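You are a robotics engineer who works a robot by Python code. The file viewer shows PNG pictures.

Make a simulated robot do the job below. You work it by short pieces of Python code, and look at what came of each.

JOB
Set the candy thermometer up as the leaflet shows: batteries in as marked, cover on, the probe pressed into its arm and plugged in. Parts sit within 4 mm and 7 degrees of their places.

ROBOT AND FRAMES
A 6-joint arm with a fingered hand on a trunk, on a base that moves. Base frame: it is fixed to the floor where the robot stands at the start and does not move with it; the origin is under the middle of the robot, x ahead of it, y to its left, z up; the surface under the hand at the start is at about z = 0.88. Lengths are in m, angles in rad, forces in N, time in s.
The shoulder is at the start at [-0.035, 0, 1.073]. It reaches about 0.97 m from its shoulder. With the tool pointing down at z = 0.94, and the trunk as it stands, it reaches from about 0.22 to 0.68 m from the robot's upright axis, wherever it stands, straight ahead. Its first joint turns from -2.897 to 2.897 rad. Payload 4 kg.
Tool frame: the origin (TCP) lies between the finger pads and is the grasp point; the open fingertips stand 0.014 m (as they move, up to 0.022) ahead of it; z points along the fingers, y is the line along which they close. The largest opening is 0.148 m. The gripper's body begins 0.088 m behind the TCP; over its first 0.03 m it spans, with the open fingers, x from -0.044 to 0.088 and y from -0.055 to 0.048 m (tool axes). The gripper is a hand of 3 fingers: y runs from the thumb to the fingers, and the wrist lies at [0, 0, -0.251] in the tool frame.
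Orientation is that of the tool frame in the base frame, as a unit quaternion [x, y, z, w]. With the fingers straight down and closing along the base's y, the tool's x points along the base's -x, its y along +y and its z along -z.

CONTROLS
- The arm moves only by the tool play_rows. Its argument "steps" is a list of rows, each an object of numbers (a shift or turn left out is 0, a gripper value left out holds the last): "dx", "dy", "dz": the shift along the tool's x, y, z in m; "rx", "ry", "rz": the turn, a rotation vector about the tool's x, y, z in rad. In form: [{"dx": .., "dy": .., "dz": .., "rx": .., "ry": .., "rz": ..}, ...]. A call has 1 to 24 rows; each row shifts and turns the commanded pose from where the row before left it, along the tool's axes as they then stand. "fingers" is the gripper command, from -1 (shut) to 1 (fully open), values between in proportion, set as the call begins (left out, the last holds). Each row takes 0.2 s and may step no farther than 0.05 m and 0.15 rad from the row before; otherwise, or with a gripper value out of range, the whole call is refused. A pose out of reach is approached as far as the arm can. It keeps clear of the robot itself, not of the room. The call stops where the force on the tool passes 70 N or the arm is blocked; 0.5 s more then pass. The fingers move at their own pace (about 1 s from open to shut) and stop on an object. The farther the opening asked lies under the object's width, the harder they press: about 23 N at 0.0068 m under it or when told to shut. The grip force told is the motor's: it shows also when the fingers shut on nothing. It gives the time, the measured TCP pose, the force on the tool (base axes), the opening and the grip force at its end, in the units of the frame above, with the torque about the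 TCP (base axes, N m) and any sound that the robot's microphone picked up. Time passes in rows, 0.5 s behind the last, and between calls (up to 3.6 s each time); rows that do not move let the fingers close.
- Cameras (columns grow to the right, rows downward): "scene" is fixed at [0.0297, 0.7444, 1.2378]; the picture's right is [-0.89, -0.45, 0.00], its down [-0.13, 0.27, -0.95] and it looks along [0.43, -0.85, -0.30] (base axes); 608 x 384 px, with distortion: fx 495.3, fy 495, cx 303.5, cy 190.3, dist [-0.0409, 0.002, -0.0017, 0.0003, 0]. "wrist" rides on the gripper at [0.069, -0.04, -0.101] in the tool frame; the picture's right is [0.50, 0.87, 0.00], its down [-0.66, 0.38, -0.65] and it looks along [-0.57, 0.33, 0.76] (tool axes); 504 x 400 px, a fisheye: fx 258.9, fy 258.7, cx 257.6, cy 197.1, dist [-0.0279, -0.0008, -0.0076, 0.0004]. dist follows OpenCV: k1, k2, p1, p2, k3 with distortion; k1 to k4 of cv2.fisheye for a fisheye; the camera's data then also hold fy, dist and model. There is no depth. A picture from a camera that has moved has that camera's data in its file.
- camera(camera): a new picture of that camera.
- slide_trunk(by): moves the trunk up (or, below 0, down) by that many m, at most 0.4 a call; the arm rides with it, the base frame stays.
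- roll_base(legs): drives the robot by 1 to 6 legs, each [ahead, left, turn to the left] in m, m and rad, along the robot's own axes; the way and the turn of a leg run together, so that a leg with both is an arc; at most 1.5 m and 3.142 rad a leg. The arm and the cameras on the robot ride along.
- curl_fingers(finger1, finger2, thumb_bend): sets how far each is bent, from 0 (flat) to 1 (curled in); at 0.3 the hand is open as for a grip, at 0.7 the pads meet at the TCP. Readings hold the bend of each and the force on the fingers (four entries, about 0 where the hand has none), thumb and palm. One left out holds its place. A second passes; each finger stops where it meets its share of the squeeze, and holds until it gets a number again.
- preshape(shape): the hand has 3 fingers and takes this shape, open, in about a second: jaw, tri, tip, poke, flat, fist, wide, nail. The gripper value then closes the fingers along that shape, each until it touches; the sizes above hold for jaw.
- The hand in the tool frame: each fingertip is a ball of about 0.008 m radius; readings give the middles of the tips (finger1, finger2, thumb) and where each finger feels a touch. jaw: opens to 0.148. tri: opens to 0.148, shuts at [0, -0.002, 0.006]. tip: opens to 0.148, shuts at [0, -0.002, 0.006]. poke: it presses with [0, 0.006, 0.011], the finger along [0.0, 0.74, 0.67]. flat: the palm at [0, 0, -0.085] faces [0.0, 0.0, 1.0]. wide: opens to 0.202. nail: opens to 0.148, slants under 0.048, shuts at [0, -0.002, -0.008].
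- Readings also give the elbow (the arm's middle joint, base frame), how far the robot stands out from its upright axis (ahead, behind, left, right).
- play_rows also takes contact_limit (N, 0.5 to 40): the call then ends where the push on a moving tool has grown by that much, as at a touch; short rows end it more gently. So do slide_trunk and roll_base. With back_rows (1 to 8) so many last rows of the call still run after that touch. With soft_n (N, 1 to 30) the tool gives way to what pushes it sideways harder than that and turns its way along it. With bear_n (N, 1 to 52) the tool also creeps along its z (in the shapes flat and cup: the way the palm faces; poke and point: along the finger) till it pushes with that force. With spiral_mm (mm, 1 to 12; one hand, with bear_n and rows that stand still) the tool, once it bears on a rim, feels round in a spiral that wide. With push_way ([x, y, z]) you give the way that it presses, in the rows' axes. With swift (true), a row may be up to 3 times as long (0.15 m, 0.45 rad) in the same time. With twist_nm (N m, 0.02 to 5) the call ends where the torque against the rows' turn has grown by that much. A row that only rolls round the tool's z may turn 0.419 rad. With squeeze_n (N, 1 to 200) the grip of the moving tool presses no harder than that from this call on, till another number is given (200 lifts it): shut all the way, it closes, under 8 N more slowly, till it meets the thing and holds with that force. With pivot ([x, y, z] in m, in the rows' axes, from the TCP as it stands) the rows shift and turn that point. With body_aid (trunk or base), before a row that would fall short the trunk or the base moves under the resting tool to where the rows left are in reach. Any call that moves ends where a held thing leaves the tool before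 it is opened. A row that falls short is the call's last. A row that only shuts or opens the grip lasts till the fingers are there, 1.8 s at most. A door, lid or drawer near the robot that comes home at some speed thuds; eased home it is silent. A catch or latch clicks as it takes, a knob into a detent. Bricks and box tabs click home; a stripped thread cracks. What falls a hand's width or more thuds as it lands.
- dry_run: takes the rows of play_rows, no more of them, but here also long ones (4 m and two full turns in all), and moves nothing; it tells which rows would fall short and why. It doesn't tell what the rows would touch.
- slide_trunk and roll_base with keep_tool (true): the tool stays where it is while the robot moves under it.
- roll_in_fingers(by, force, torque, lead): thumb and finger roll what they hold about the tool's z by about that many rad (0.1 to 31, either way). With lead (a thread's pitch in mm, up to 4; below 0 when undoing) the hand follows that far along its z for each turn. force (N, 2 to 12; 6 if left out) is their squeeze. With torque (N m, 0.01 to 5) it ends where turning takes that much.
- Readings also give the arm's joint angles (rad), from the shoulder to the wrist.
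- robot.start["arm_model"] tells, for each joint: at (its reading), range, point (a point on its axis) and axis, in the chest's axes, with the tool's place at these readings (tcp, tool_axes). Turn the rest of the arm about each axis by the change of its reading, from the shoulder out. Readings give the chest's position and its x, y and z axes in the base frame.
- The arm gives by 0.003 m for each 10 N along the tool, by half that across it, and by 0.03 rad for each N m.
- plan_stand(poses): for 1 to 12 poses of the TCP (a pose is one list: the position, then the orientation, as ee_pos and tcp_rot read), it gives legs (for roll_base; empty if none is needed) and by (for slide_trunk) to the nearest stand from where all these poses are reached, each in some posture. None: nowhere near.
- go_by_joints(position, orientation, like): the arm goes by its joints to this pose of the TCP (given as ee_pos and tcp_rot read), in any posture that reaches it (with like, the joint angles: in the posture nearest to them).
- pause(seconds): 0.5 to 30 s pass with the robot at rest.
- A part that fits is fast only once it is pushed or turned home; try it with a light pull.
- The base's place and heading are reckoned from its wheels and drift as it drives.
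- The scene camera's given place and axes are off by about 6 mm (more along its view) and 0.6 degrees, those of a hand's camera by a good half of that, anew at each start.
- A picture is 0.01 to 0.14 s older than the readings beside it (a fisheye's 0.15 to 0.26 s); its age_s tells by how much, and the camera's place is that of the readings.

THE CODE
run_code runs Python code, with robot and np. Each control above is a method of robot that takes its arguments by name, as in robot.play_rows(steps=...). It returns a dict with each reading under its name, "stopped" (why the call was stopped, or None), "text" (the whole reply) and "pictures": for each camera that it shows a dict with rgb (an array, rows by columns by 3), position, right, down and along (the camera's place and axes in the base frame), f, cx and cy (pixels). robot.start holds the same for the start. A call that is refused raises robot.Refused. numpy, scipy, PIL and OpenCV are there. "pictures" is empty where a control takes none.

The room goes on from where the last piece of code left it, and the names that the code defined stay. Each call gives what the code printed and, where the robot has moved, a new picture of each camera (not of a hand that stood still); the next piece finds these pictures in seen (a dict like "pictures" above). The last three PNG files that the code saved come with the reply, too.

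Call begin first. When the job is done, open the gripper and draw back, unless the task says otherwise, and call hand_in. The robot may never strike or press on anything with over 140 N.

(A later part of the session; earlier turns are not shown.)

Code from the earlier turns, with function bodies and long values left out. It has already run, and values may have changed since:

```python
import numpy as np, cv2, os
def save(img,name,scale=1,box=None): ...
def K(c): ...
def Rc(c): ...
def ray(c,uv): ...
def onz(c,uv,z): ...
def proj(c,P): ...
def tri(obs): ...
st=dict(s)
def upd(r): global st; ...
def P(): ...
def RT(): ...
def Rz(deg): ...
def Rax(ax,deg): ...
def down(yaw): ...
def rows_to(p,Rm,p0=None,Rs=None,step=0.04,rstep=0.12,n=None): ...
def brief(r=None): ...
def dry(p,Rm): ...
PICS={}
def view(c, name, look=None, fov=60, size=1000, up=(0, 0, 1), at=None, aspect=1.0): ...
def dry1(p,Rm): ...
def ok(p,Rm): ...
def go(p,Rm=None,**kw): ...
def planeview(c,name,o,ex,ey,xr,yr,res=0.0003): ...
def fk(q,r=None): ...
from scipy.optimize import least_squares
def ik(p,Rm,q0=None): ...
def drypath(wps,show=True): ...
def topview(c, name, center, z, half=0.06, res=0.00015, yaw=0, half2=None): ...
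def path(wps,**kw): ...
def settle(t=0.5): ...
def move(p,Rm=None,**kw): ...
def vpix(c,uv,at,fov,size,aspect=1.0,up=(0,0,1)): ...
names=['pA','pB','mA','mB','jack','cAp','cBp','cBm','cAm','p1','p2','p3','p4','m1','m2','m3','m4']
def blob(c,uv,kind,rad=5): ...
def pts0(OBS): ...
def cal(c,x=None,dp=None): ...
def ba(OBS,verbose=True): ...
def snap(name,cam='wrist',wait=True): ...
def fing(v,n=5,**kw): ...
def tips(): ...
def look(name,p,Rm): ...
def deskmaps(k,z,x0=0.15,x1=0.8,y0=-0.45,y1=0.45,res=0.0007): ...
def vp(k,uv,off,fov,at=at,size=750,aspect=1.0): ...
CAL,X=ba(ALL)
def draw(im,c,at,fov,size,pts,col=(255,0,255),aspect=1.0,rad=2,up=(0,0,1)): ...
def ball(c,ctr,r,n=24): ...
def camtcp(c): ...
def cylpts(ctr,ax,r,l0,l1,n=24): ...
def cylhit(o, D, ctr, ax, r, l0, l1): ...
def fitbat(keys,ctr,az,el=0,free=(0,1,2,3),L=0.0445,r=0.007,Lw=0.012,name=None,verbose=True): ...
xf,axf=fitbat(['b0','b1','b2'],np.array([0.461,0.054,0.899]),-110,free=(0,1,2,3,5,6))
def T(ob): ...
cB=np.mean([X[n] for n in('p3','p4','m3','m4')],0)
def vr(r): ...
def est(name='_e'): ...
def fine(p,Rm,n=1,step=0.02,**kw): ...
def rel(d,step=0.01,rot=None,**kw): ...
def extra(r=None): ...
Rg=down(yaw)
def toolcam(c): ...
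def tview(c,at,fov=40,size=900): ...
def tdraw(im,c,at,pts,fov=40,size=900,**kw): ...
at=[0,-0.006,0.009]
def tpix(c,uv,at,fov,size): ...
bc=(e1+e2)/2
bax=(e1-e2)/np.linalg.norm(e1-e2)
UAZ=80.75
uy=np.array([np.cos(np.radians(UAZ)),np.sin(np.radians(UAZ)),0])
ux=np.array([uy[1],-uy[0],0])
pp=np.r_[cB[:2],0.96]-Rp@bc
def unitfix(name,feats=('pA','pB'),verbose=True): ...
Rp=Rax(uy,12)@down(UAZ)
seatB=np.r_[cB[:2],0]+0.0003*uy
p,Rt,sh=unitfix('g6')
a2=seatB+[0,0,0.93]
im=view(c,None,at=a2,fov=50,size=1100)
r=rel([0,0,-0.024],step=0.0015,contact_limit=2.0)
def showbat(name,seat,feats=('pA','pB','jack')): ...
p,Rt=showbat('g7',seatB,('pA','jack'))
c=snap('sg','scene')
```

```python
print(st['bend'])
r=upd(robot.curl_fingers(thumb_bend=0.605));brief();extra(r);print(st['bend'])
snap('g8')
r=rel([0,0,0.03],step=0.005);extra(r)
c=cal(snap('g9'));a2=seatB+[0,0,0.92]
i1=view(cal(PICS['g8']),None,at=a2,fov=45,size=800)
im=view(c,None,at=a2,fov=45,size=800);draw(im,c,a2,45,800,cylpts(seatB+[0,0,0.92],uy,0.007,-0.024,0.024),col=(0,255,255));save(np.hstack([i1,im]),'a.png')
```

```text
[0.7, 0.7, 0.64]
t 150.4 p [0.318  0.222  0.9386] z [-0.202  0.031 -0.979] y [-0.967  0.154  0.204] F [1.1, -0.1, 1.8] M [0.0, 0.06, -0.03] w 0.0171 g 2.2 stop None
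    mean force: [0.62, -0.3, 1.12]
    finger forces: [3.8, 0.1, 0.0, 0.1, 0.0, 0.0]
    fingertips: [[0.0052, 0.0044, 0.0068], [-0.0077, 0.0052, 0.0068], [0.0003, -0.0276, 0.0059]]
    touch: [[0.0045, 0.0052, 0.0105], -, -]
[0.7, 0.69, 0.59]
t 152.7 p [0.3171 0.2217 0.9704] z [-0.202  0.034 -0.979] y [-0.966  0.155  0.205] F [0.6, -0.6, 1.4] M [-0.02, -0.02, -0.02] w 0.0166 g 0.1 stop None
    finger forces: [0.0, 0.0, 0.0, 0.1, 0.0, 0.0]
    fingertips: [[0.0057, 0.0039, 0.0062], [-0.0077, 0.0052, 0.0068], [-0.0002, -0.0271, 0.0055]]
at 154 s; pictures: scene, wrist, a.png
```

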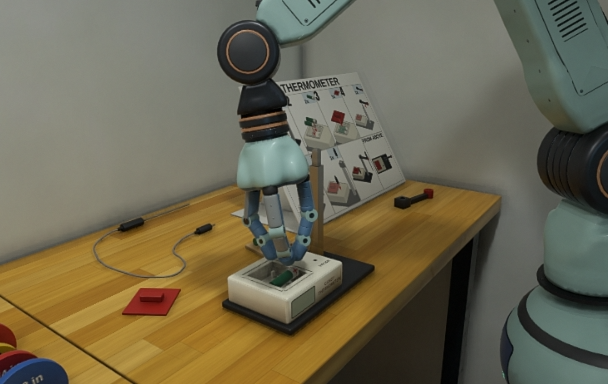

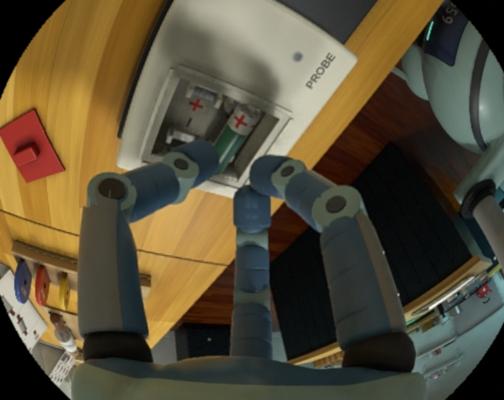

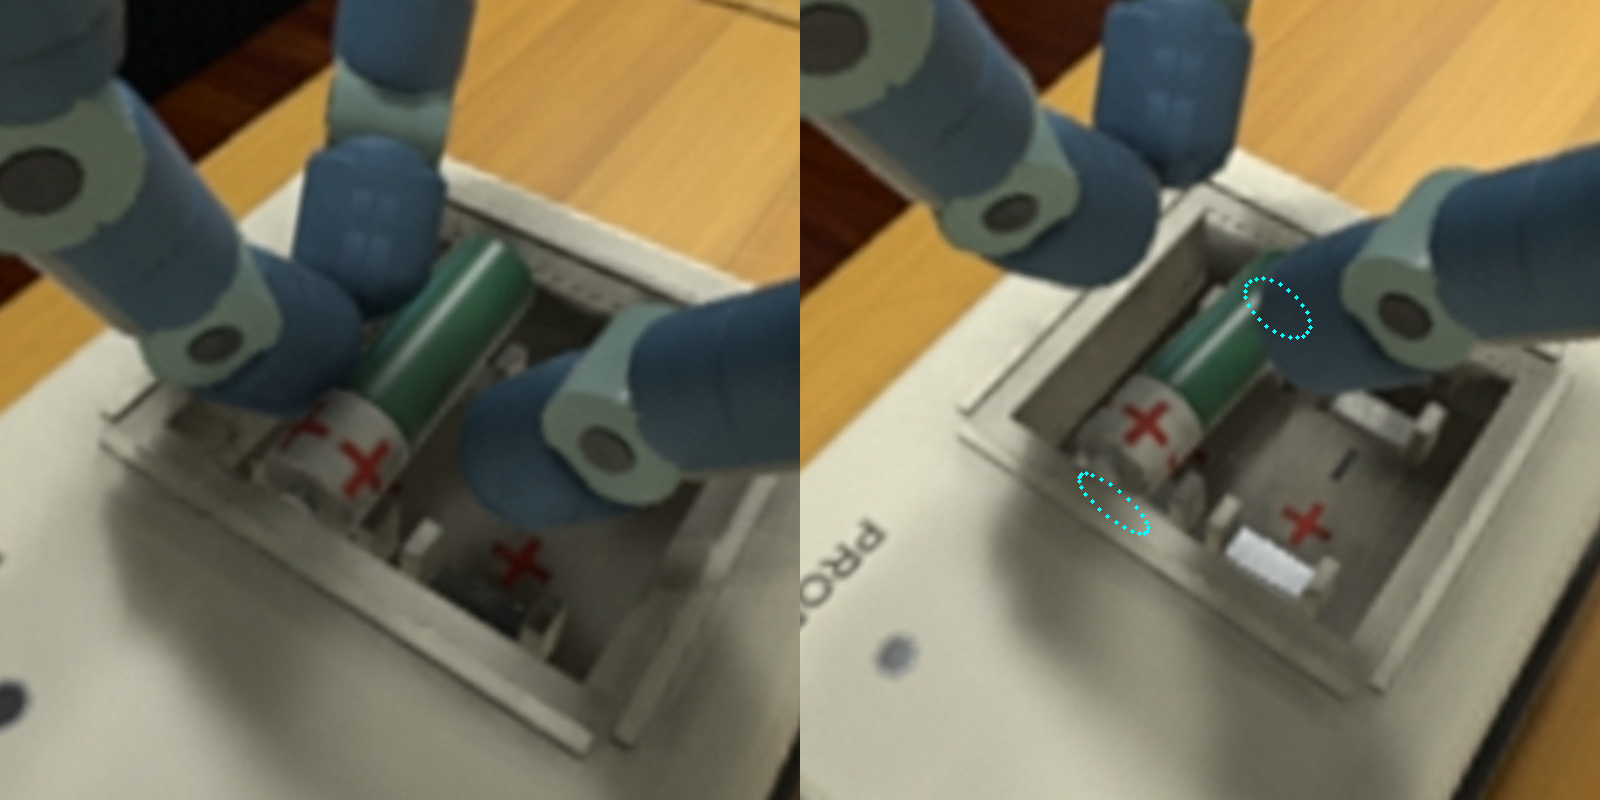

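```python
path([([0.345,0.25,0.99],down(30))]);fing(0.6)
look('k0',[0.35,0.23,0.975],down(-30))
look('k1',[0.335,0.22,0.975],down(-120))
x,ax=fitbat(['k0','k1'],seatB+[0,0,0.927],UAZ-180,free=(0,1,2,3,4),r=0.0068,L=0.048,Lw=0.012)
print((x[:3]-seatB)@ux,(x[:3]-seatB)@uy)
ims=[]
for k in('k0','k1'):
    c=cal(PICS[k]);im=view(c,None,at=a2,fov=32,size=800);draw(im,c,a2,32,800,cylpts(x[:3],ax,0.007,-0.024,0.024),col=(0,255,255),rad=1);ims.append(im)
save(np.hstack(ims),'a.png')
path([([0.345,0.24,0.99],down(-120))])
upd(robot.preshape(shape='poke'));tips()
c=snap('sg','scene');save(c['rgb'],'b.png',5,(190,130,350,310))
```

```text
t 160.1 p [0.3463 0.2509 0.99  ] z [-0.004  0.001 -1.   ] y [-0.499  0.867  0.003] F [-0.8, 0.3, -0.4] M [0.01, -0.04, 0.0] w 0.0166 g 0.1 stop None
t 165.2 p [0.3485 0.2301 0.9753] z [-0.002 -0.001 -1.   ] y [ 0.502  0.865 -0.002] F [-0.2, -0.2, 0.0] M [0.0, -0.03, -0.01] w 0.1182 g 0.0 stop None
t 169.3 p [0.3343 0.2209 0.9744] z [ 0.  0. -1.] y [ 0.867 -0.498  0.   ] F [1.1, 0.9, 0.3] M [-0.05, -0.04, 0.01] w 0.1182 g 0.0 stop None
ctr [0.325  0.2255 0.9299] az -101.6 el -6.4 r,L,Lw [0.0068 0.048  0.012 ]
0.0009803423066567117 0.0018195611540347842
t 174.4 p [0.3447 0.2379 0.9914] z [ 0.  0. -1.] y [ 0.867 -0.498  0.   ] F [-0.3, -0.3, 0.5] M [0.03, 0.05, 0.01] w 0.1182 g 0.0 stop None
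w 0.0 bend [0.78, 0.78, 0.92] tips [[0.0153, 0.0079, -0.0306], [-0.0147, 0.0084, -0.0289], [0.0, 0.0022, 0.0049]] ff [0.1, 0.0, 0.0, 0.0, 0.0, 0.0] g 0.1
at 177 s; pictures: scene, wrist, a.png, b.png
```

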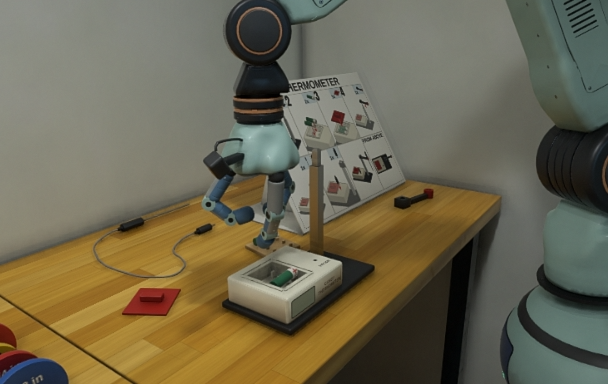

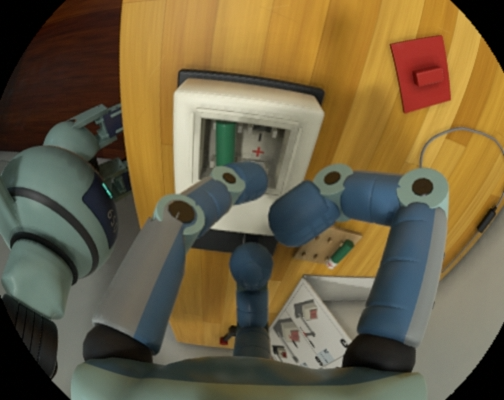

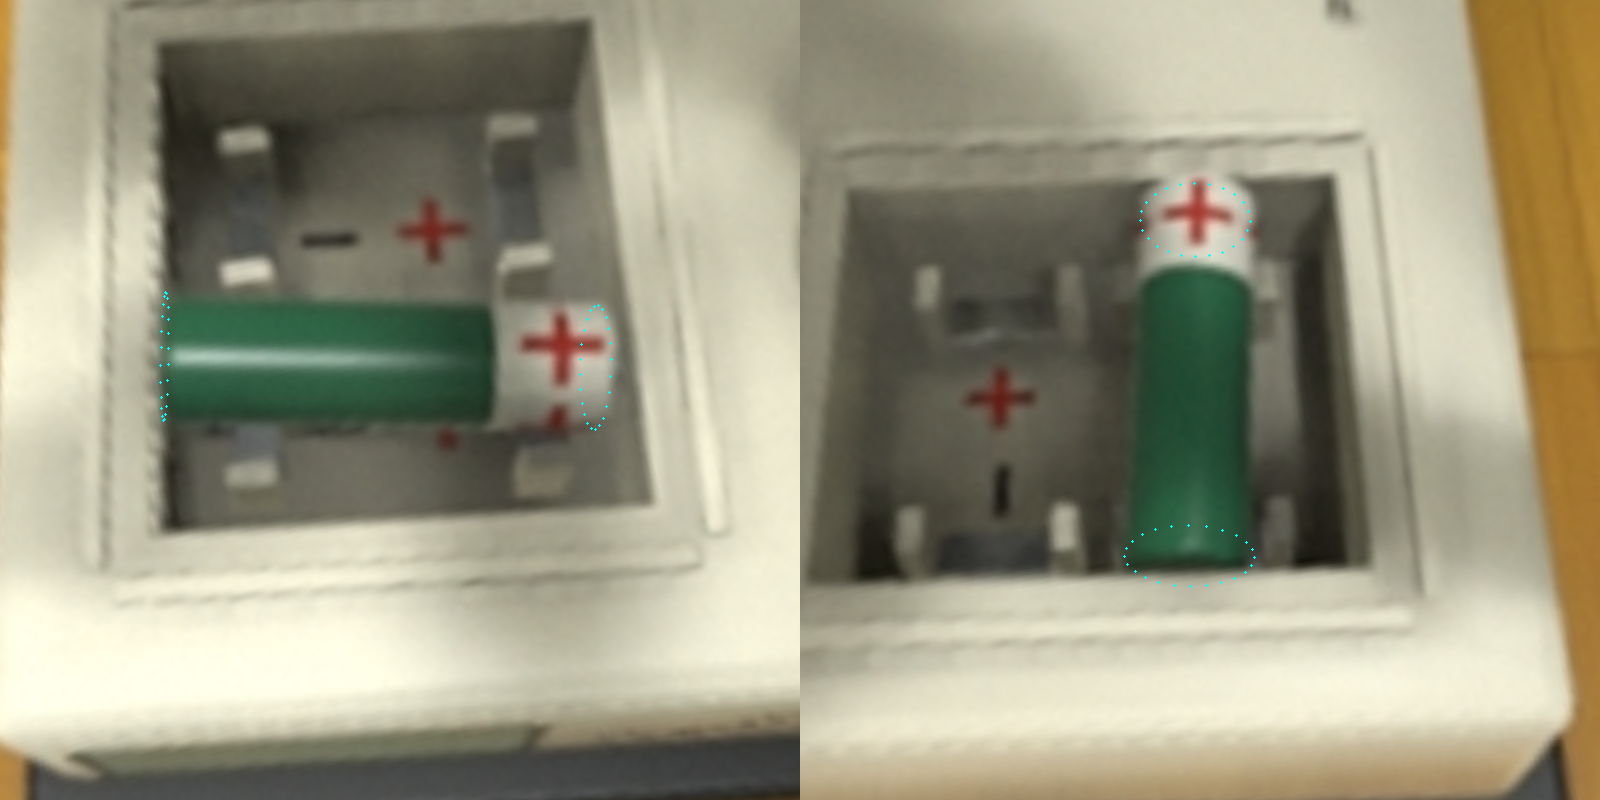

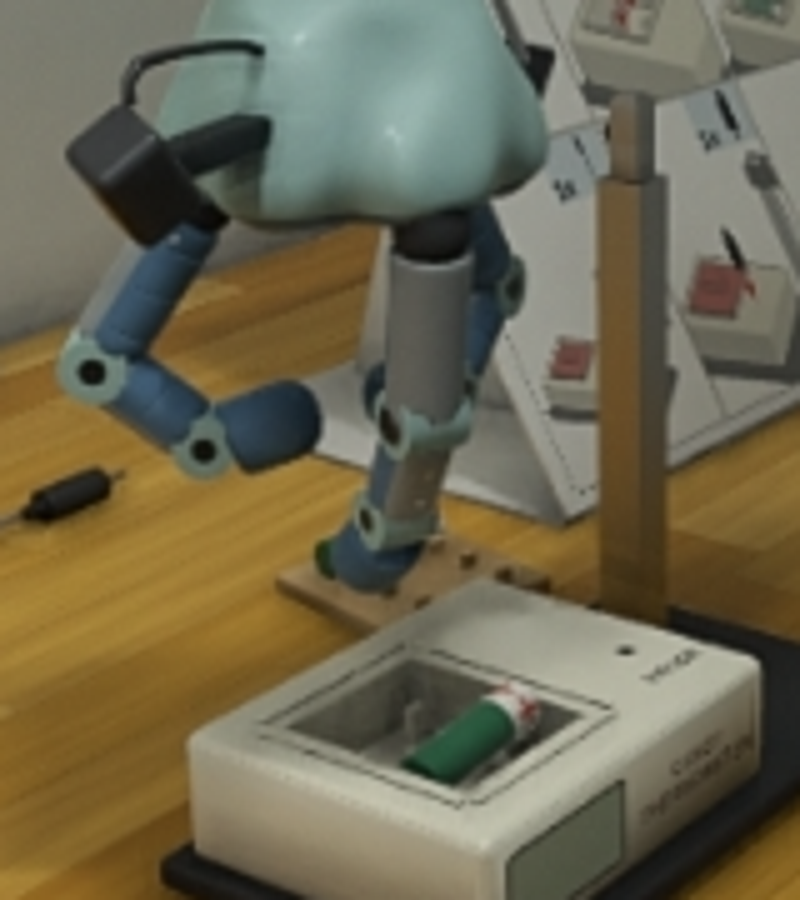

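```python
def V(k,uv,off=(0,0),fov=32,at=None,size=800): return (k,vp(k,uv,off,fov,at=a2 if at is None else at,size=size))
def U(p,o=None): o=seatB if o is None else o; return np.array([(p-o)@ux,(p-o)@uy,p[2]]).round(4)
for n,ob in dict(cross=[V('k0',(562,346)),V('k1',(1197,214),(800,0))],pA=[V('k0',(432,230)),V('k1',(1000,398),(800,0))],cBp=[V('k0',(652,503)),V('k1',(1336,178),(800,0))],cBm=[V('k0',(163,533)),V('k1',(1370,567),(800,0))],cAp=[V('k0',(592,20)),V('k1',(848,190),(800,0))]).items():
    p_,e=T(ob);print(n,U(p_),e)
# axis by intersecting the planes through both cameras
def plane(k,a,b,off):
    c=cal(PICS[k]);n=np.cross(ray(c,V(k,a,off)[1]),ray(c,V(k,b,off)[1]));return n/np.linalg.norm(n),c['position']
n1,o1=plane('k1',(1190,540),(1197,270),(800,0))
c=cal(PICS['k0'])
for uv in ((168,358),(493,363),(600,366)):
    d=ray(c,V('k0',uv)[1]);t=((o1-c['position'])@n1)/(d@n1);print(uv,U(c['position']+t*d))
save(PICS['sg']['rgb'],'b.png',14,(250,255,320,300))
```

```text
cross [-0.0003 -0.0175  0.9349] [array([-0.1,  0.1]), array([-0.1, -0.1])]
pA [ 0.0263 -0.0056  0.9116] [array([ 0.1, -0.2]), array([0.1, 0.2])]
cBp [-0.0177 -0.0255  0.9312] [array([ 0.4, -0.5]), array([0.3, 0.4])]
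cBm [-0.0176  0.0264  0.9302] [array([ 0.4, -0.3]), array([0.4, 0.3])]
cAp [ 0.0437 -0.0259  0.9306] [array([ 0.2, -0.3]), array([0.2, 0.3])]
(168, 358) [0.0019 0.0253 0.9321]
(493, 363) [ 0.0001 -0.0104  0.9299]
(600, 366) [-0.0005 -0.0224  0.9287]
at 177 s; pictures: b.png
```

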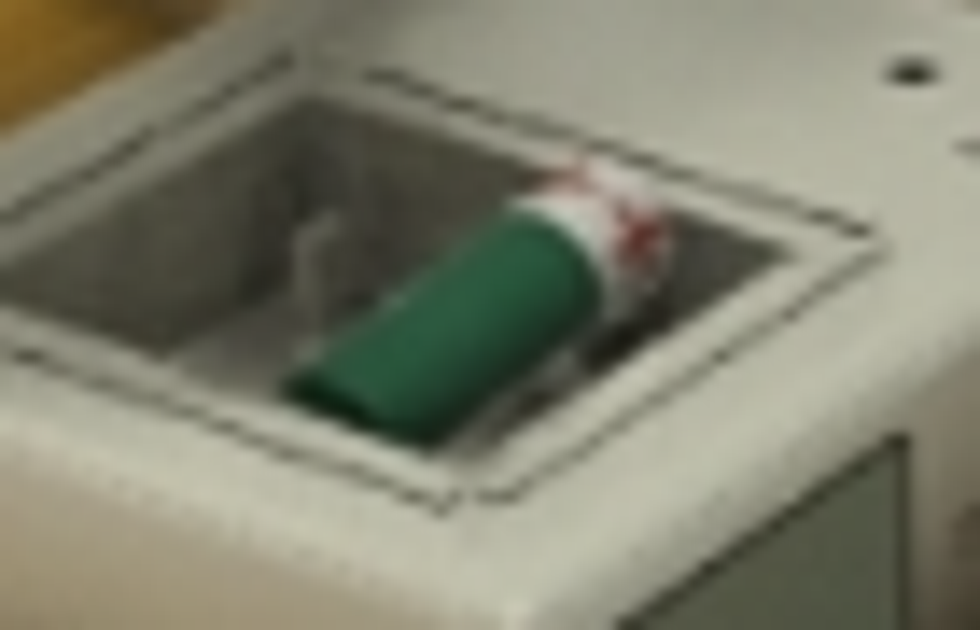

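```python
Rk=down(UAZ-90)
path([([0.335,0.23,0.985],Rk)])
fine(seatB+[0,0,0.96]-0.002*uy-Rk@np.array([0,0.001,0]),Rk)
snap('k2');p,Rt,sh=unitfix('k2',('pA','jack'));print(U(p))
rel(-U(p)[0]*ux)
r=rel([0,0,-0.016],step=0.0015,contact_limit=2.0);extra(r)
c=cal(snap('k3'));i1=view(c,None,at=a2,fov=45,size=800);save(i1,'a.png')
```

```text
t 185.1 p [0.3361 0.2313 0.9842] z [ 0.004 -0.004 -1.   ] y [ 0.161  0.987 -0.004] F [0.9, 0.0, -0.7] M [-0.02, 0.01, 0.01] w 0.0 g 0.0 stop None
est [0.324  0.2215 0.9586] err [ 0.0007  0.0007 -0.0014] rot err deg [ 0.06  0.13 -0.04] F [0.1, -0.1, -0.8]
camera shift [-0.0009  0.0022  0.0073] res [  1.4  21.1  -2.5 -15.2  -0.4   1.1  12.2]
[-0.0002  0.0016  0.9665]
t 188.2 p [0.3231 0.2209 0.9587] z [-0.002  0.002 -1.   ] y [0.161 0.987 0.002] F [-0.4, 0.7, -0.2] M [0.01, -0.04, -0.03] w 0.0 g 0.0 stop None
t 190.6 p [0.3224 0.2199 0.9483] z [-0.002  0.002 -1.   ] y [0.161 0.987 0.002] F [-0.4, 1.1, -0.2] M [-0.03, -0.02, -0.01] w 0.0 g 0.0 stop stopped in row 9: the force on the tool changed by as much as was asked; the commanded pose now lies on the row's line, as far along as the tool got
    finger forces: [0.0, 0.0, 0.0, 0.0, 0.0, 0.0]
    fingertips: [[0.0167, 0.0087, -0.0333], [-0.0169, 0.0081, -0.0333], [0.0003, -0.0002, 0.0059]]
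    stopped in row 9: the force on the tool changed by as much as was asked; the commanded pose now lies on the row's line, as far along as the tool got
at 191 s; pictures: scene, wrist, a.png
```

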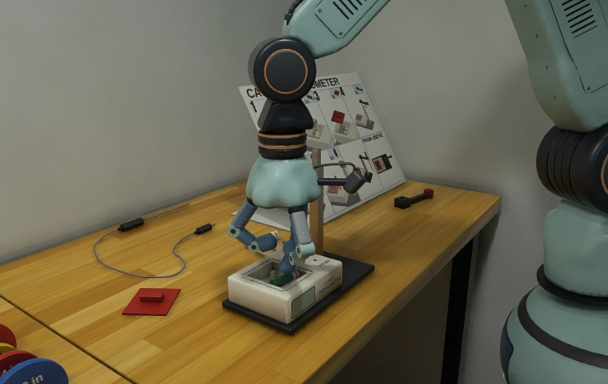

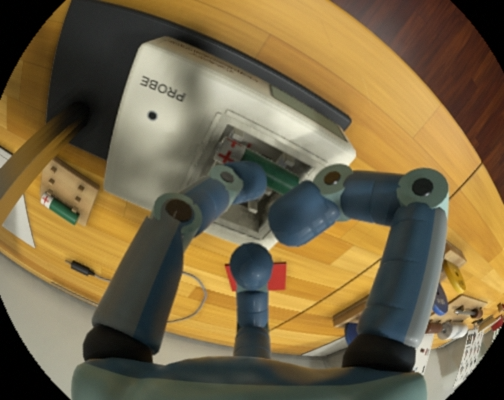

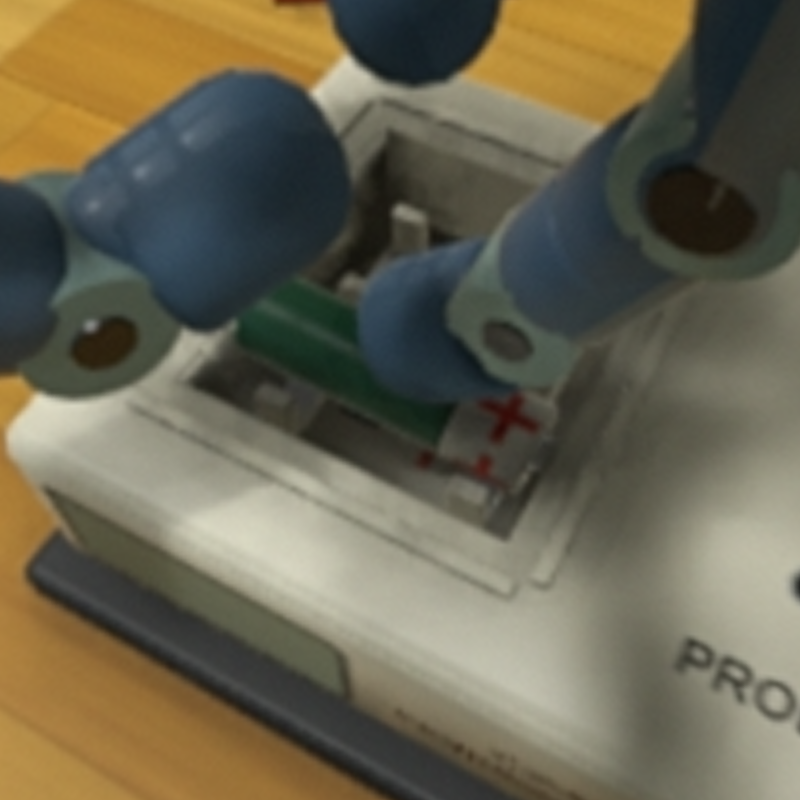

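```python
def press(d,n,fmax=15,show=True):
    d=np.array(d,float);u=d/np.linalg.norm(d)
    for i in range(n):
        v=RT().T@d
        r=upd(robot.play_rows(steps=[dict(dx=float(v[0]),dy=float(v[1]),dz=float(v[2])),{},{}]))
        F=np.array(r.get('mean force',r['ft_force']))
        oth=[l for l in r['text'].split('\n') if any(w in l for w in('sound','click','heard','stopp','thud','left'))and not l.startswith('trunk')]
        if show: print(i,P(),'fk',fk(st['joint angles'])[0].round(4),'F',F,'M',r['moment'],'ff',r['finger forces'],'tip',r['fingertips'][2],oth)
        if -F@u>fmax or r['stopped']: break
    return r
r=press([0,0,-0.001],14,15)
c=cal(snap('k4'));i1=view(c,None,at=a2,fov=45,size=800);save(i1,'a.png')
```

```text
0 [0.3229 0.2192 0.9487] fk [0.3232 0.2196 0.9467] F [-0.05 -0.19  0.53] M [-0.03, -0.02, 0.01] ff [0.0, 0.0, 0.0, 0.0, 0.6, 0.0] tip [0.0003, -0.0002, 0.0059] []
1 [0.3225 0.2196 0.9487] fk [0.3231 0.2195 0.9468] F [ 0.01 -1.27  2.55] M [-0.04, -0.02, -0.01] ff [0.0, 0.0, 0.1, 0.0, 3.6, 0.1] tip [0.0003, -0.0002, 0.0059] []
2 [0.323  0.2192 0.9485] fk [0.3238 0.2195 0.947 ] F [-0.65 -2.31  4.17] M [-0.04, 0.0, 0.04] ff [0.1, 0.1, 0.1, 0.0, 4.6, 0.0] tip [0.0003, -0.0002, 0.0059] []
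3 [0.3244 0.2204 0.9471] fk [0.3246 0.2201 0.9467] F [-0.87 -3.72  6.24] M [-0.02, 0.04, -0.01] ff [0.0, 0.0, 0.0, 0.0, 7.1, 0.1] tip [0.0003, -0.0002, 0.0059] []
4 [0.3236 0.2199 0.9461] fk [0.3239 0.2198 0.9453] F [ 0.08 -2.76  6.15] M [-0.02, 0.02, -0.01] ff [0.0, 0.0, 0.1, 0.0, 5.6, 0.0] tip [0.0003, -0.0002, 0.0059] []
5 [0.324  0.2192 0.9452] fk [0.3239 0.2198 0.9445] F [ 0.98 -1.78  5.37] M [0.0, -0.01, 0.03] ff [0.0, 0.0, 0.0, 0.1, 5.8, 0.1] tip [0.0003, -0.0002, 0.0059] []
6 [0.324  0.2195 0.9452] fk [0.3239 0.2199 0.9445] F [ 0.33 -1.77  5.78] M [-0.01, 0.0, -0.01] ff [0.1, 0.1, 0.0, 0.0, 5.8, 0.0] tip [0.0003, -0.0002, 0.0059] []
7 [0.3234 0.2196 0.9441] fk [0.3238 0.2202 0.9433] F [ 0.22 -1.67  5.55] M [-0.04, 0.0, -0.01] ff [0.0, 0.0, 0.0, 0.1, 5.7, 0.0] tip [0.0003, -0.0002, 0.0059] ['heard: snap']
8 [0.3239 0.221  0.9428] fk [0.3235 0.2199 0.9427] F [ 0.89 -2.18  6.35] M [-0.02, -0.01, 0.01] ff [0.0, 0.0, 0.0, 0.0, 6.2, 0.0] tip [0.0003, -0.0002, 0.0059] []
9 [0.3242 0.2191 0.943 ] fk [0.3237 0.2198 0.9419] F [ 0.63 -1.74  6.25] M [-0.03, 0.01, -0.01] ff [0.1, 0.0, 0.1, 0.1, 7.4, 0.0] tip [-0.0006, 0.0013, 0.0064] []
10 [0.3234 0.219  0.9418] fk [0.3238 0.2191 0.9413] F [-0.27 -2.42  9.19] M [-0.03, -0.05, 0.03] ff [0.1, 0.0, 0.0, 0.1, 8.8, 0.1] tip [0.0009, 0.0006, 0.0055] []
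11 [0.3233 0.2206 0.9419] fk [0.3249 0.219  0.9422] F [-0.57 -2.8  12.25] M [0.0, 0.01, -0.01] ff [0.0, 0.0, 0.1, 0.0, 12.5, 0.0] tip [0.0, 0.0004, 0.0058] []
12 [0.3231 0.2203 0.9418] fk [0.3247 0.219  0.9417] F [ 1.08 -3.55 15.75] M [0.01, -0.05, -0.02] ff [0.1, 0.1, 0.0, 0.0, 16.5, 0.0] tip [0.0, 0.0004, 0.0058] []
at 204 s; pictures: scene, wrist, a.png
```

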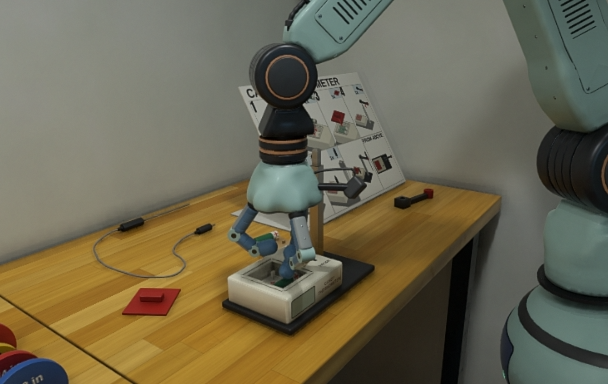

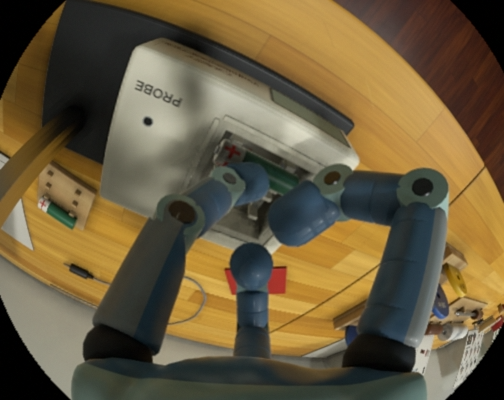

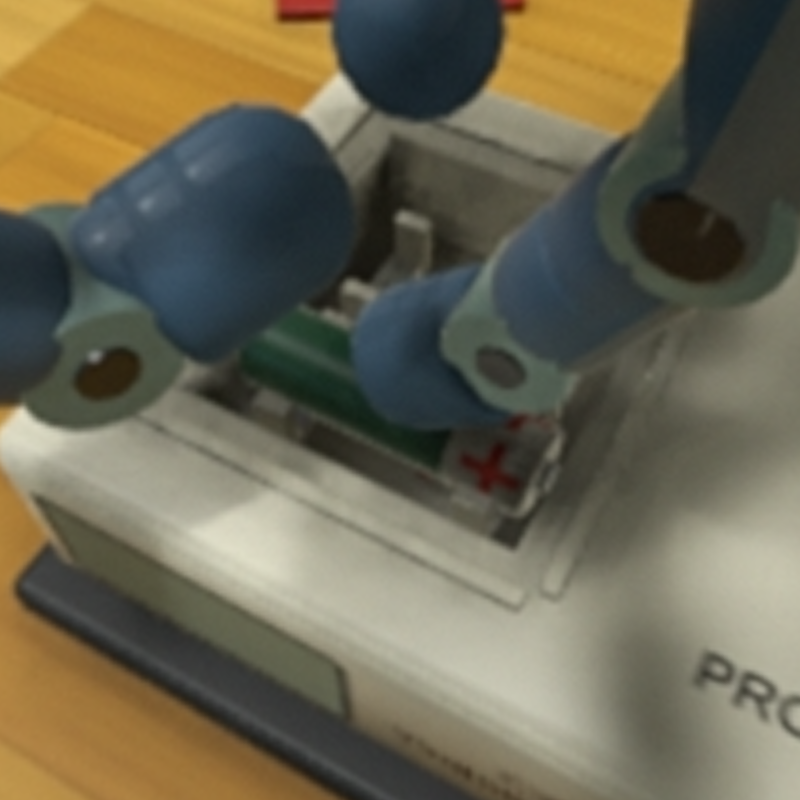

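```python
rel([0,0,0.04],step=0.008)
path([([0.345,0.235,0.985],Rk)])
upd(robot.preshape(shape='jaw'))
look('k5',[0.35,0.23,0.975],down(-30))
look('k6',[0.335,0.22,0.975],down(-120))
ims=[]
for k in('k5','k6'):
    c=cal(PICS[k]);im=view(c,None,at=a2,fov=32,size=700);draw(im,c,a2,32,700,cylpts(seatB+[0,0,0.920],uy,0.007,-0.024,0.024),col=(0,255,255),rad=1);ims.append(im)
save(np.hstack(ims),'a.png')
fing(vr(0.027))
Rg=down(-110.2)
pg=xf[:3]+Rg@np.array([0,0.0065,0]);pg[2]=0.9045
path([([0.44,0.2,0.99],Rg),([0.46,0.10,0.98],Rg),(pg+[0,0,0.045],Rg)])
fine(pg+[0,0,0.024],Rg)
c=cal(snap('h1'))
x,ax=fitbat(['h1'],xf[:3],-110.2,free=(0,1,3),r=0.0068,L=0.048)
im=view(c,None,at=xf[:3],fov=45,size=900)
draw(im,c,xf[:3],45,900,cylpts(x[:3],ax,0.007,-0.024,0.024),rad=2)
save(im,'b.png');tips()
```

```text
t 205.8 p [0.324  0.2201 0.9754] z [ 0.     0.002 -1.   ] y [0.161 0.987 0.002] F [-0.9, 0.7, -0.7] M [0.01, -0.01, 0.01] w 0.0 g 0.1 stop None
t 206.9 p [0.343  0.235  0.9849] z [ 0.  0. -1.] y [0.161 0.987 0.   ] F [-0.4, -0.8, 1.0] M [-0.03, -0.03, 0.0] w 0.0 g 0.2 stop None
t 209.5 p [0.3518 0.2295 0.977 ] z [-0.002  0.001 -1.   ] y [ 0.502  0.865 -0.001] F [-0.6, 1.2, 0.3] M [0.0, -0.01, 0.02] w 0.1482 g 0.0 stop None
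t 213.2 p [0.3341 0.2218 0.9757] z [ 0.002  0.001 -1.   ] y [ 0.866 -0.5    0.001] F [0.6, 0.2, -0.2] M [-0.01, 0.03, 0.0] w 0.1482 g 0.1 stop None
t 220.7 p [0.4679 0.049  0.9497] z [-0.002 -0.004 -1.   ] y [ 0.938 -0.348 -0.001] F [0.0, 0.0, 0.5] M [-0.02, 0.02, 0.02] w 0.0368 g 0.0 stop None
est [0.4647 0.0477 0.9287] err [-0.0017 -0.0011  0.0002] rot err deg [-0.08  0.07 -0.13] F [0.0, 0.4, -0.2]
ctr [0.4572 0.0522 0.8959] az -110.1 el 0.0 r,L,Lw [0.0068 0.048  0.012 ]
w 0.0368 bend [0.6, 0.6, 0.6] tips [[0.023, 0.0127, 0.0067], [-0.0227, 0.0136, 0.0058], [-0.0001, -0.0272, 0.0059]] ff [0.1, 0.1, 0.1, 0.0, 0.1, 0.0] g 0.0
at 223 s; pictures: scene, wrist, a.png, b.png
```

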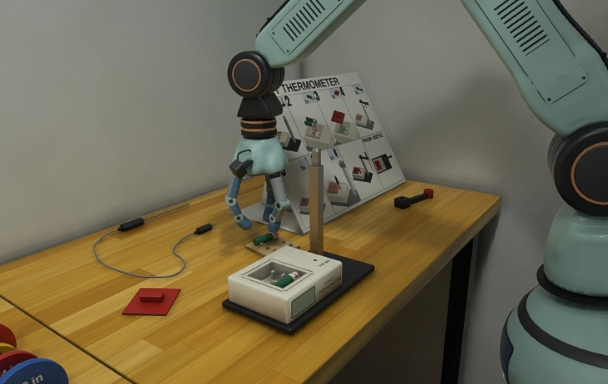

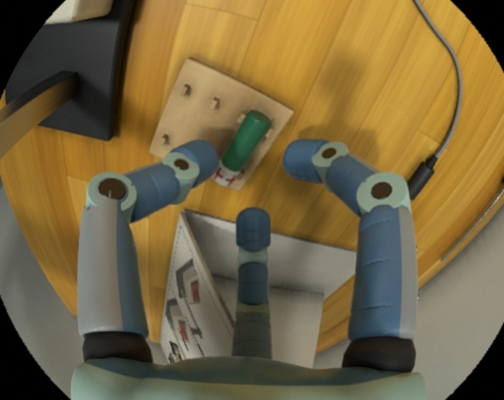

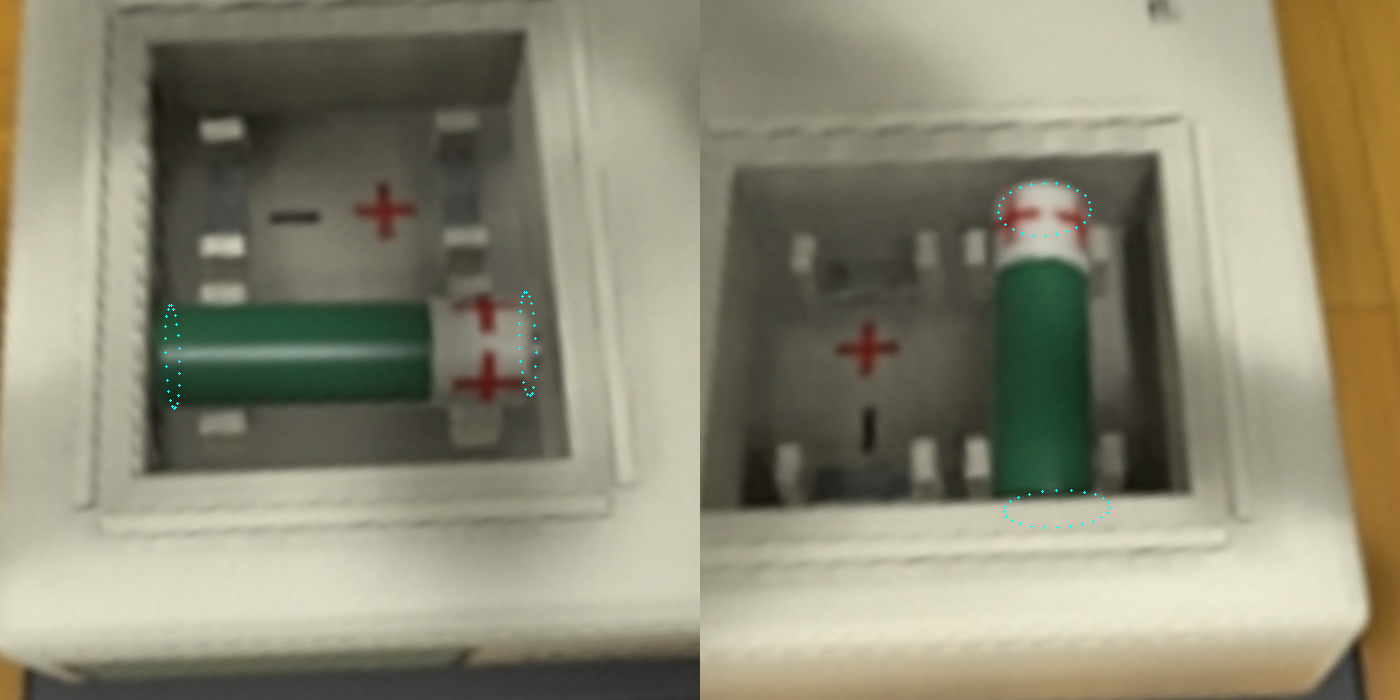

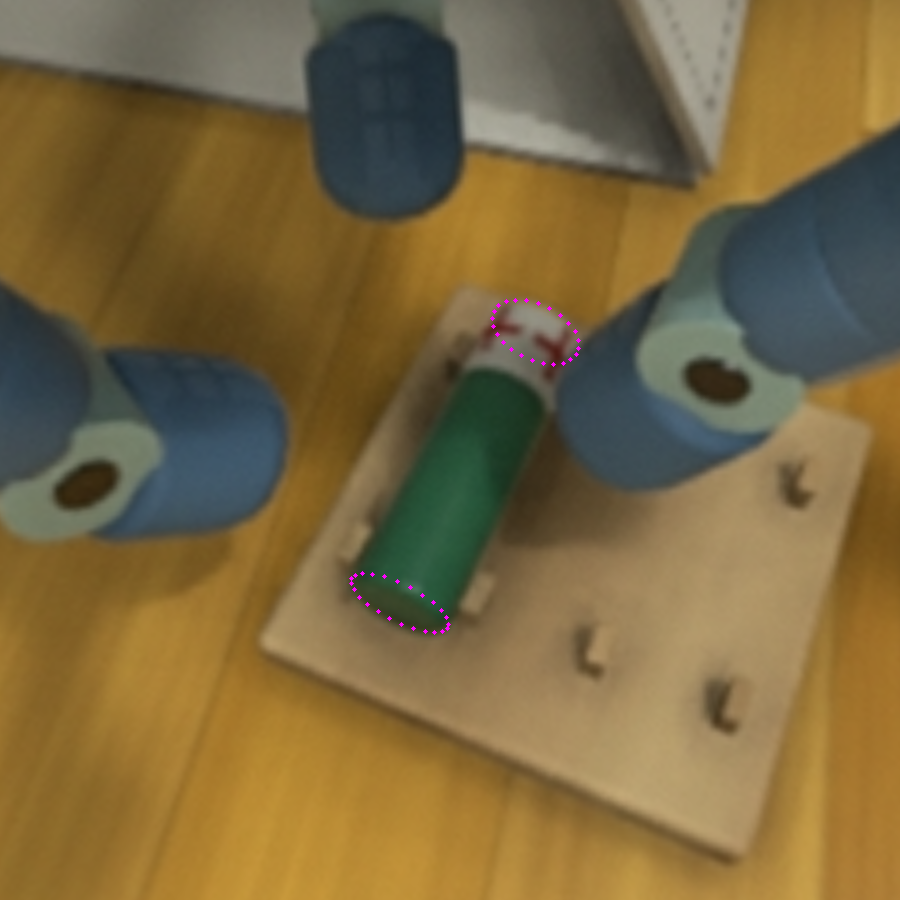

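```python
pc,Rcm=camtcp(PICS['h1'])
tgt=x[:3]+Rg@np.array([0,0.0078,0]);tgt[2]=0.9046
d=tgt-pc;print(d)
rel([d[0],d[1],0]);
r=rel([0,0,d[2]],step=0.003,contact_limit=2.5);extra(r)
settle();print(est()[0])
if not r['stopped']:
    r=fing(-1,n=8,squeeze_n=6);brief();extra(r)
    r=rel([0,0,0.02],step=0.003);extra(r)
    snap('h2')
    at=[0,-0.006,0.009]
    im=tview(PICS['h2'],at,36,1100)
    tdraw(im,PICS['h2'],at,cylpts(bc,bax,0.007,-0.024,0.024),36,1100)
    save(im,'a.png')
```

```text
[-0.0009  0.0003 -0.0237]
t 223.2 p [0.4642 0.0484 0.9287] z [-0.002 -0.004 -1.   ] y [ 0.938 -0.348 -0.001] F [0.7, -0.7, -0.1] M [-0.02, 0.0, 0.02] w 0.0368 g 0.1 stop None
t 225.1 p [0.4622 0.0473 0.905 ] z [-0.003 -0.002 -1.   ] y [ 0.938 -0.348 -0.002] F [-0.7, 0.2, 0.0] M [-0.03, -0.04, 0.0] w 0.0368 g 0.1 stop None
    finger forces: [0.0, 0.1, 0.1, 0.1, 0.0, 0.0]
    fingertips: [[0.023, 0.0127, 0.0067], [-0.0227, 0.0136, 0.0058], [-0.0001, -0.0272, 0.0059]]
[0.4626 0.0479 0.9053]
t 228.0 p [0.4629 0.0457 0.9064] z [-0.002 -0.004 -1.   ] y [ 0.938 -0.348 -0.001] F [0.5, -0.4, 1.2] M [-0.01, 0.05, -0.01] w 0.0135 g 5.8 stop None
    mean force: [0.11, 0.21, 1.07]
    finger forces: [5.9, 0.0, 0.0, 0.1, 5.7, 0.1]
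    fingertips: [[0.0046, 0.0054, 0.0051], [-0.0074, 0.0053, 0.0046], [-0.0005, -0.019, 0.0064]]
    touch: [[0.002, 0.0023, 0.0062], -, [0.0, -0.0145, 0.0078]]
t 229.6 p [0.4636 0.0463 0.9181] z [-0.002 -0.004 -1.   ] y [ 0.938 -0.348 -0.001] F [0.1, 0.0, -0.1] M [0.01, -0.01, -0.02] w 0.0022 g 0.1 stop stopped in row 6: the held thing left the tool; the commanded pose is now the measured one
    finger forces: [0.1, 0.0, 0.1, 0.2, 0.0, 0.1]
    fingertips: [[0.0054, 0.0031, 0.0074], [-0.0079, 0.0046, 0.0076], [-0.0001, -0.012, 0.0059]]
    stopped in row 6: the held thing left the tool; the commanded pose is now the measured one
at 230 s; pictures: scene, wrist, a.png
```

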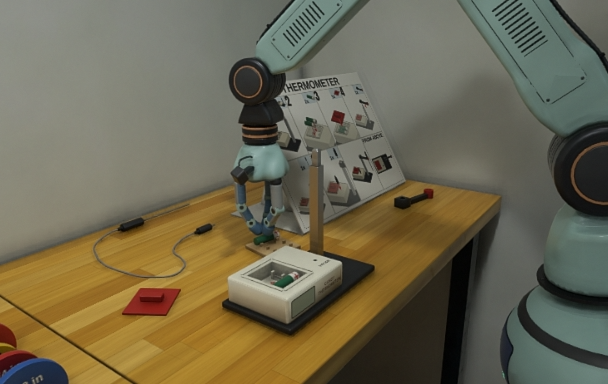

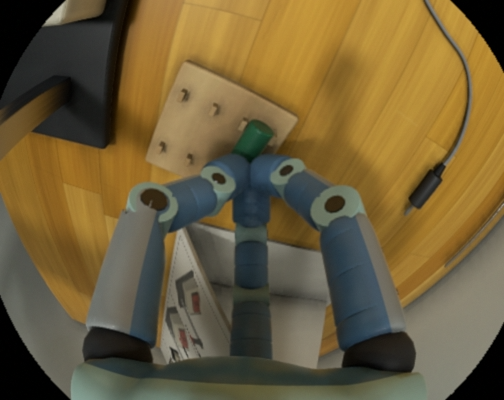

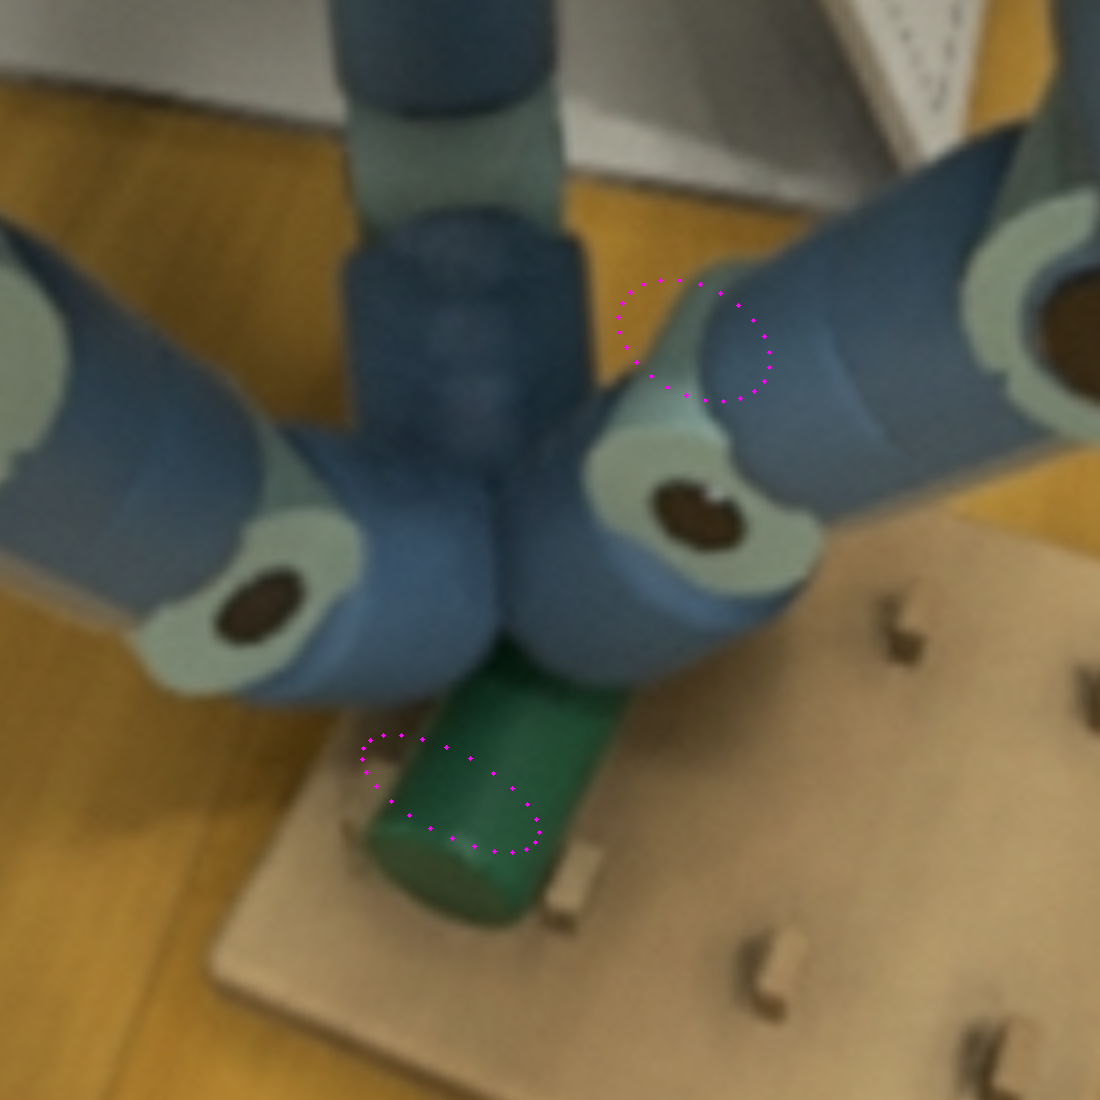

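```python
rel([0,0,0.008]);fing(vr(0.027))
c=cal(snap('h3'))
x,ax=fitbat(['h3'],np.r_[x[:2],0.8955],-110.2,free=(0,1,3),r=0.0068,L=0.048)
pc,Rcm=camtcp(PICS['h3']);pe=est()[0];print(pc,pe)
tgt=x[:3]+Rg@np.array([0,0.0070,0]);tgt[2]=0.9022
d=tgt-pc;d[2]=tgt[2]-pe[2];print(d)
rel([d[0],d[1],0]);
r=rel([0,0,d[2]],step=0.003,contact_limit=2.5);extra(r)
settle();print(est()[0])
im=tview(snap('h4'),at,45,900);save(im,'a.png')
```

```text
t 230.8 p [0.4634 0.0463 0.9245] z [-0.002 -0.004 -1.   ] y [ 0.938 -0.348 -0.001] F [0.4, 0.0, 0.5] M [0.0, 0.02, 0.0] w 0.0 g 5.5 stop None
ctr [0.4557 0.0492 0.8955] az -110.4 el 0.0 r,L,Lw [0.0068 0.048  0.012 ]
[0.4636 0.0486 0.9279] [0.463  0.0477 0.9275]
[-0.0013 -0.0018 -0.0253]
t 233.6 p [0.4614 0.0462 0.9259] z [-0.002 -0.004 -1.   ] y [ 0.938 -0.348 -0.001] F [-0.5, 0.1, -0.5] M [-0.01, 0.01, -0.02] w 0.0397 g 0.0 stop None
t 236.1 p [0.4628 0.0437 0.9029] z [-0.002 -0.001 -1.   ] y [ 0.938 -0.348 -0.001] F [0.4, 0.5, 1.6] M [0.0, 0.06, -0.02] w 0.0381 g 0.1 stop stopped in row 9: the force on the tool changed by as much as was asked; the commanded pose now lies on the row's line, as far along as the tool got
    finger forces: [0.0, 0.0, 0.0, 0.0, 1.3, 0.1]
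    fingertips: [[0.0236, 0.0148, 0.0059], [-0.0228, 0.0136, 0.0066], [-0.0005, -0.027, 0.0053]]
    touch: [-, -, [0.0, -0.0286, 0.0153]]
    stopped in row 9: the force on the tool changed by as much as was asked; the commanded pose now lies on the row's line, as far along as the tool got
[0.4627 0.0447 0.9028]
at 237 s; pictures: scene, wrist, a.png
```

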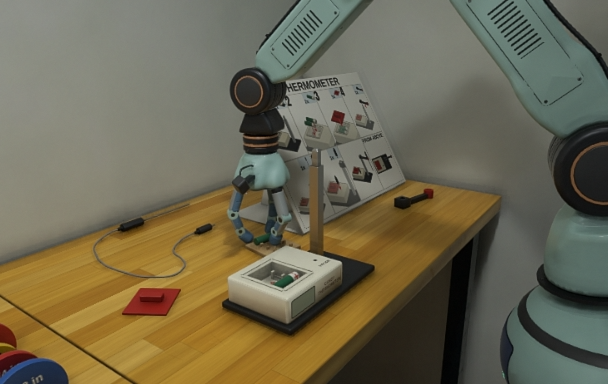

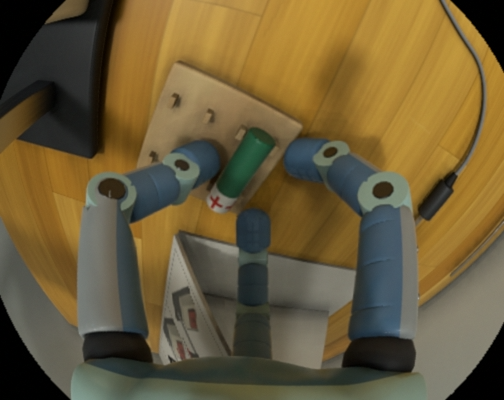

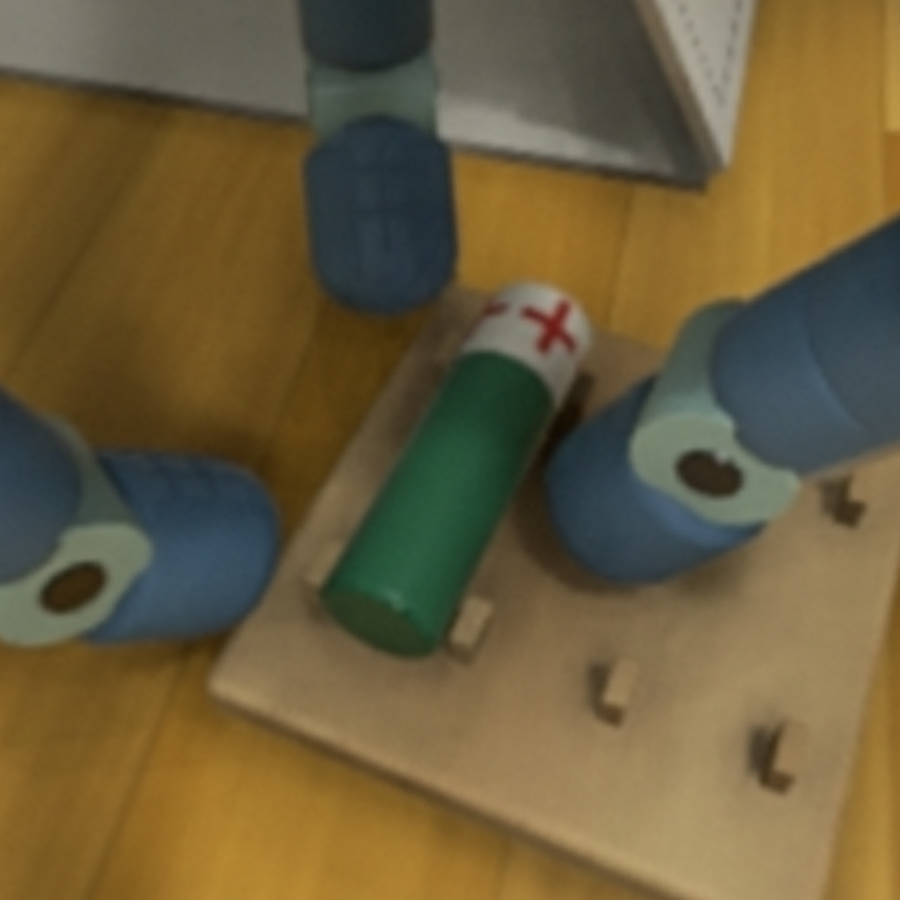

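```python
rel([0,0,0.0005])
r=fing(-1,n=8,squeeze_n=6);brief();extra(r)
i0=tview(snap('h5'),at,36,800)
r=rel([0,0,0.02],step=0.002);extra(r)
snap('h2')
im=tview(PICS['h2'],at,36,1100)
tdraw(im,PICS['h2'],at,cylpts(bc,bax,0.007,-0.024,0.024),36,1100)
save(i0,'b.png');save(im,'a.png')
```

```text
t 237.8 p [0.4618 0.0448 0.9032] z [-0.002 -0.004 -1.   ] y [ 0.938 -0.348 -0.001] F [0.6, 0.4, 0.6] M [0.02, -0.05, -0.02] w 0.0387 g 0.0 stop None
t 240.7 p [0.462  0.0448 0.9033] z [-0.002 -0.004 -1.   ] y [ 0.938 -0.348 -0.001] F [0.3, -0.8, -0.2] M [0.0, -0.01, -0.01] w 0.0205 g 6.3 stop None
    mean force: [-0.11, -0.09, 0.24]
    finger forces: [0.1, 4.5, 0.1, 0.0, 3.7, 0.1]
    fingertips: [[0.0111, 0.006, 0.0037], [-0.0033, 0.0047, 0.0042], [-0.0006, -0.0215, 0.0059]]
    touch: [-, [-0.0025, 0.0002, 0.005], [-0.0001, -0.015, 0.0057]]
t 243.7 p [0.4619 0.0454 0.9232] z [-0.002 -0.004 -1.   ] y [ 0.938 -0.348 -0.001] F [0.1, 0.0, -0.7] M [-0.02, 0.0, 0.03] w 0.0205 g 6.1 stop None
    finger forces: [0.0, 4.4, 0.0, 0.1, 3.7, 0.0]
    fingertips: [[0.0111, 0.006, 0.0037], [-0.0033, 0.0047, 0.0042], [-0.0006, -0.0215, 0.0059]]
    touch: [-, [-0.0023, 0.0003, 0.0049], [0.0004, -0.015, 0.0064]]
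at 244 s; pictures: scene, wrist, b.png, a.png
```

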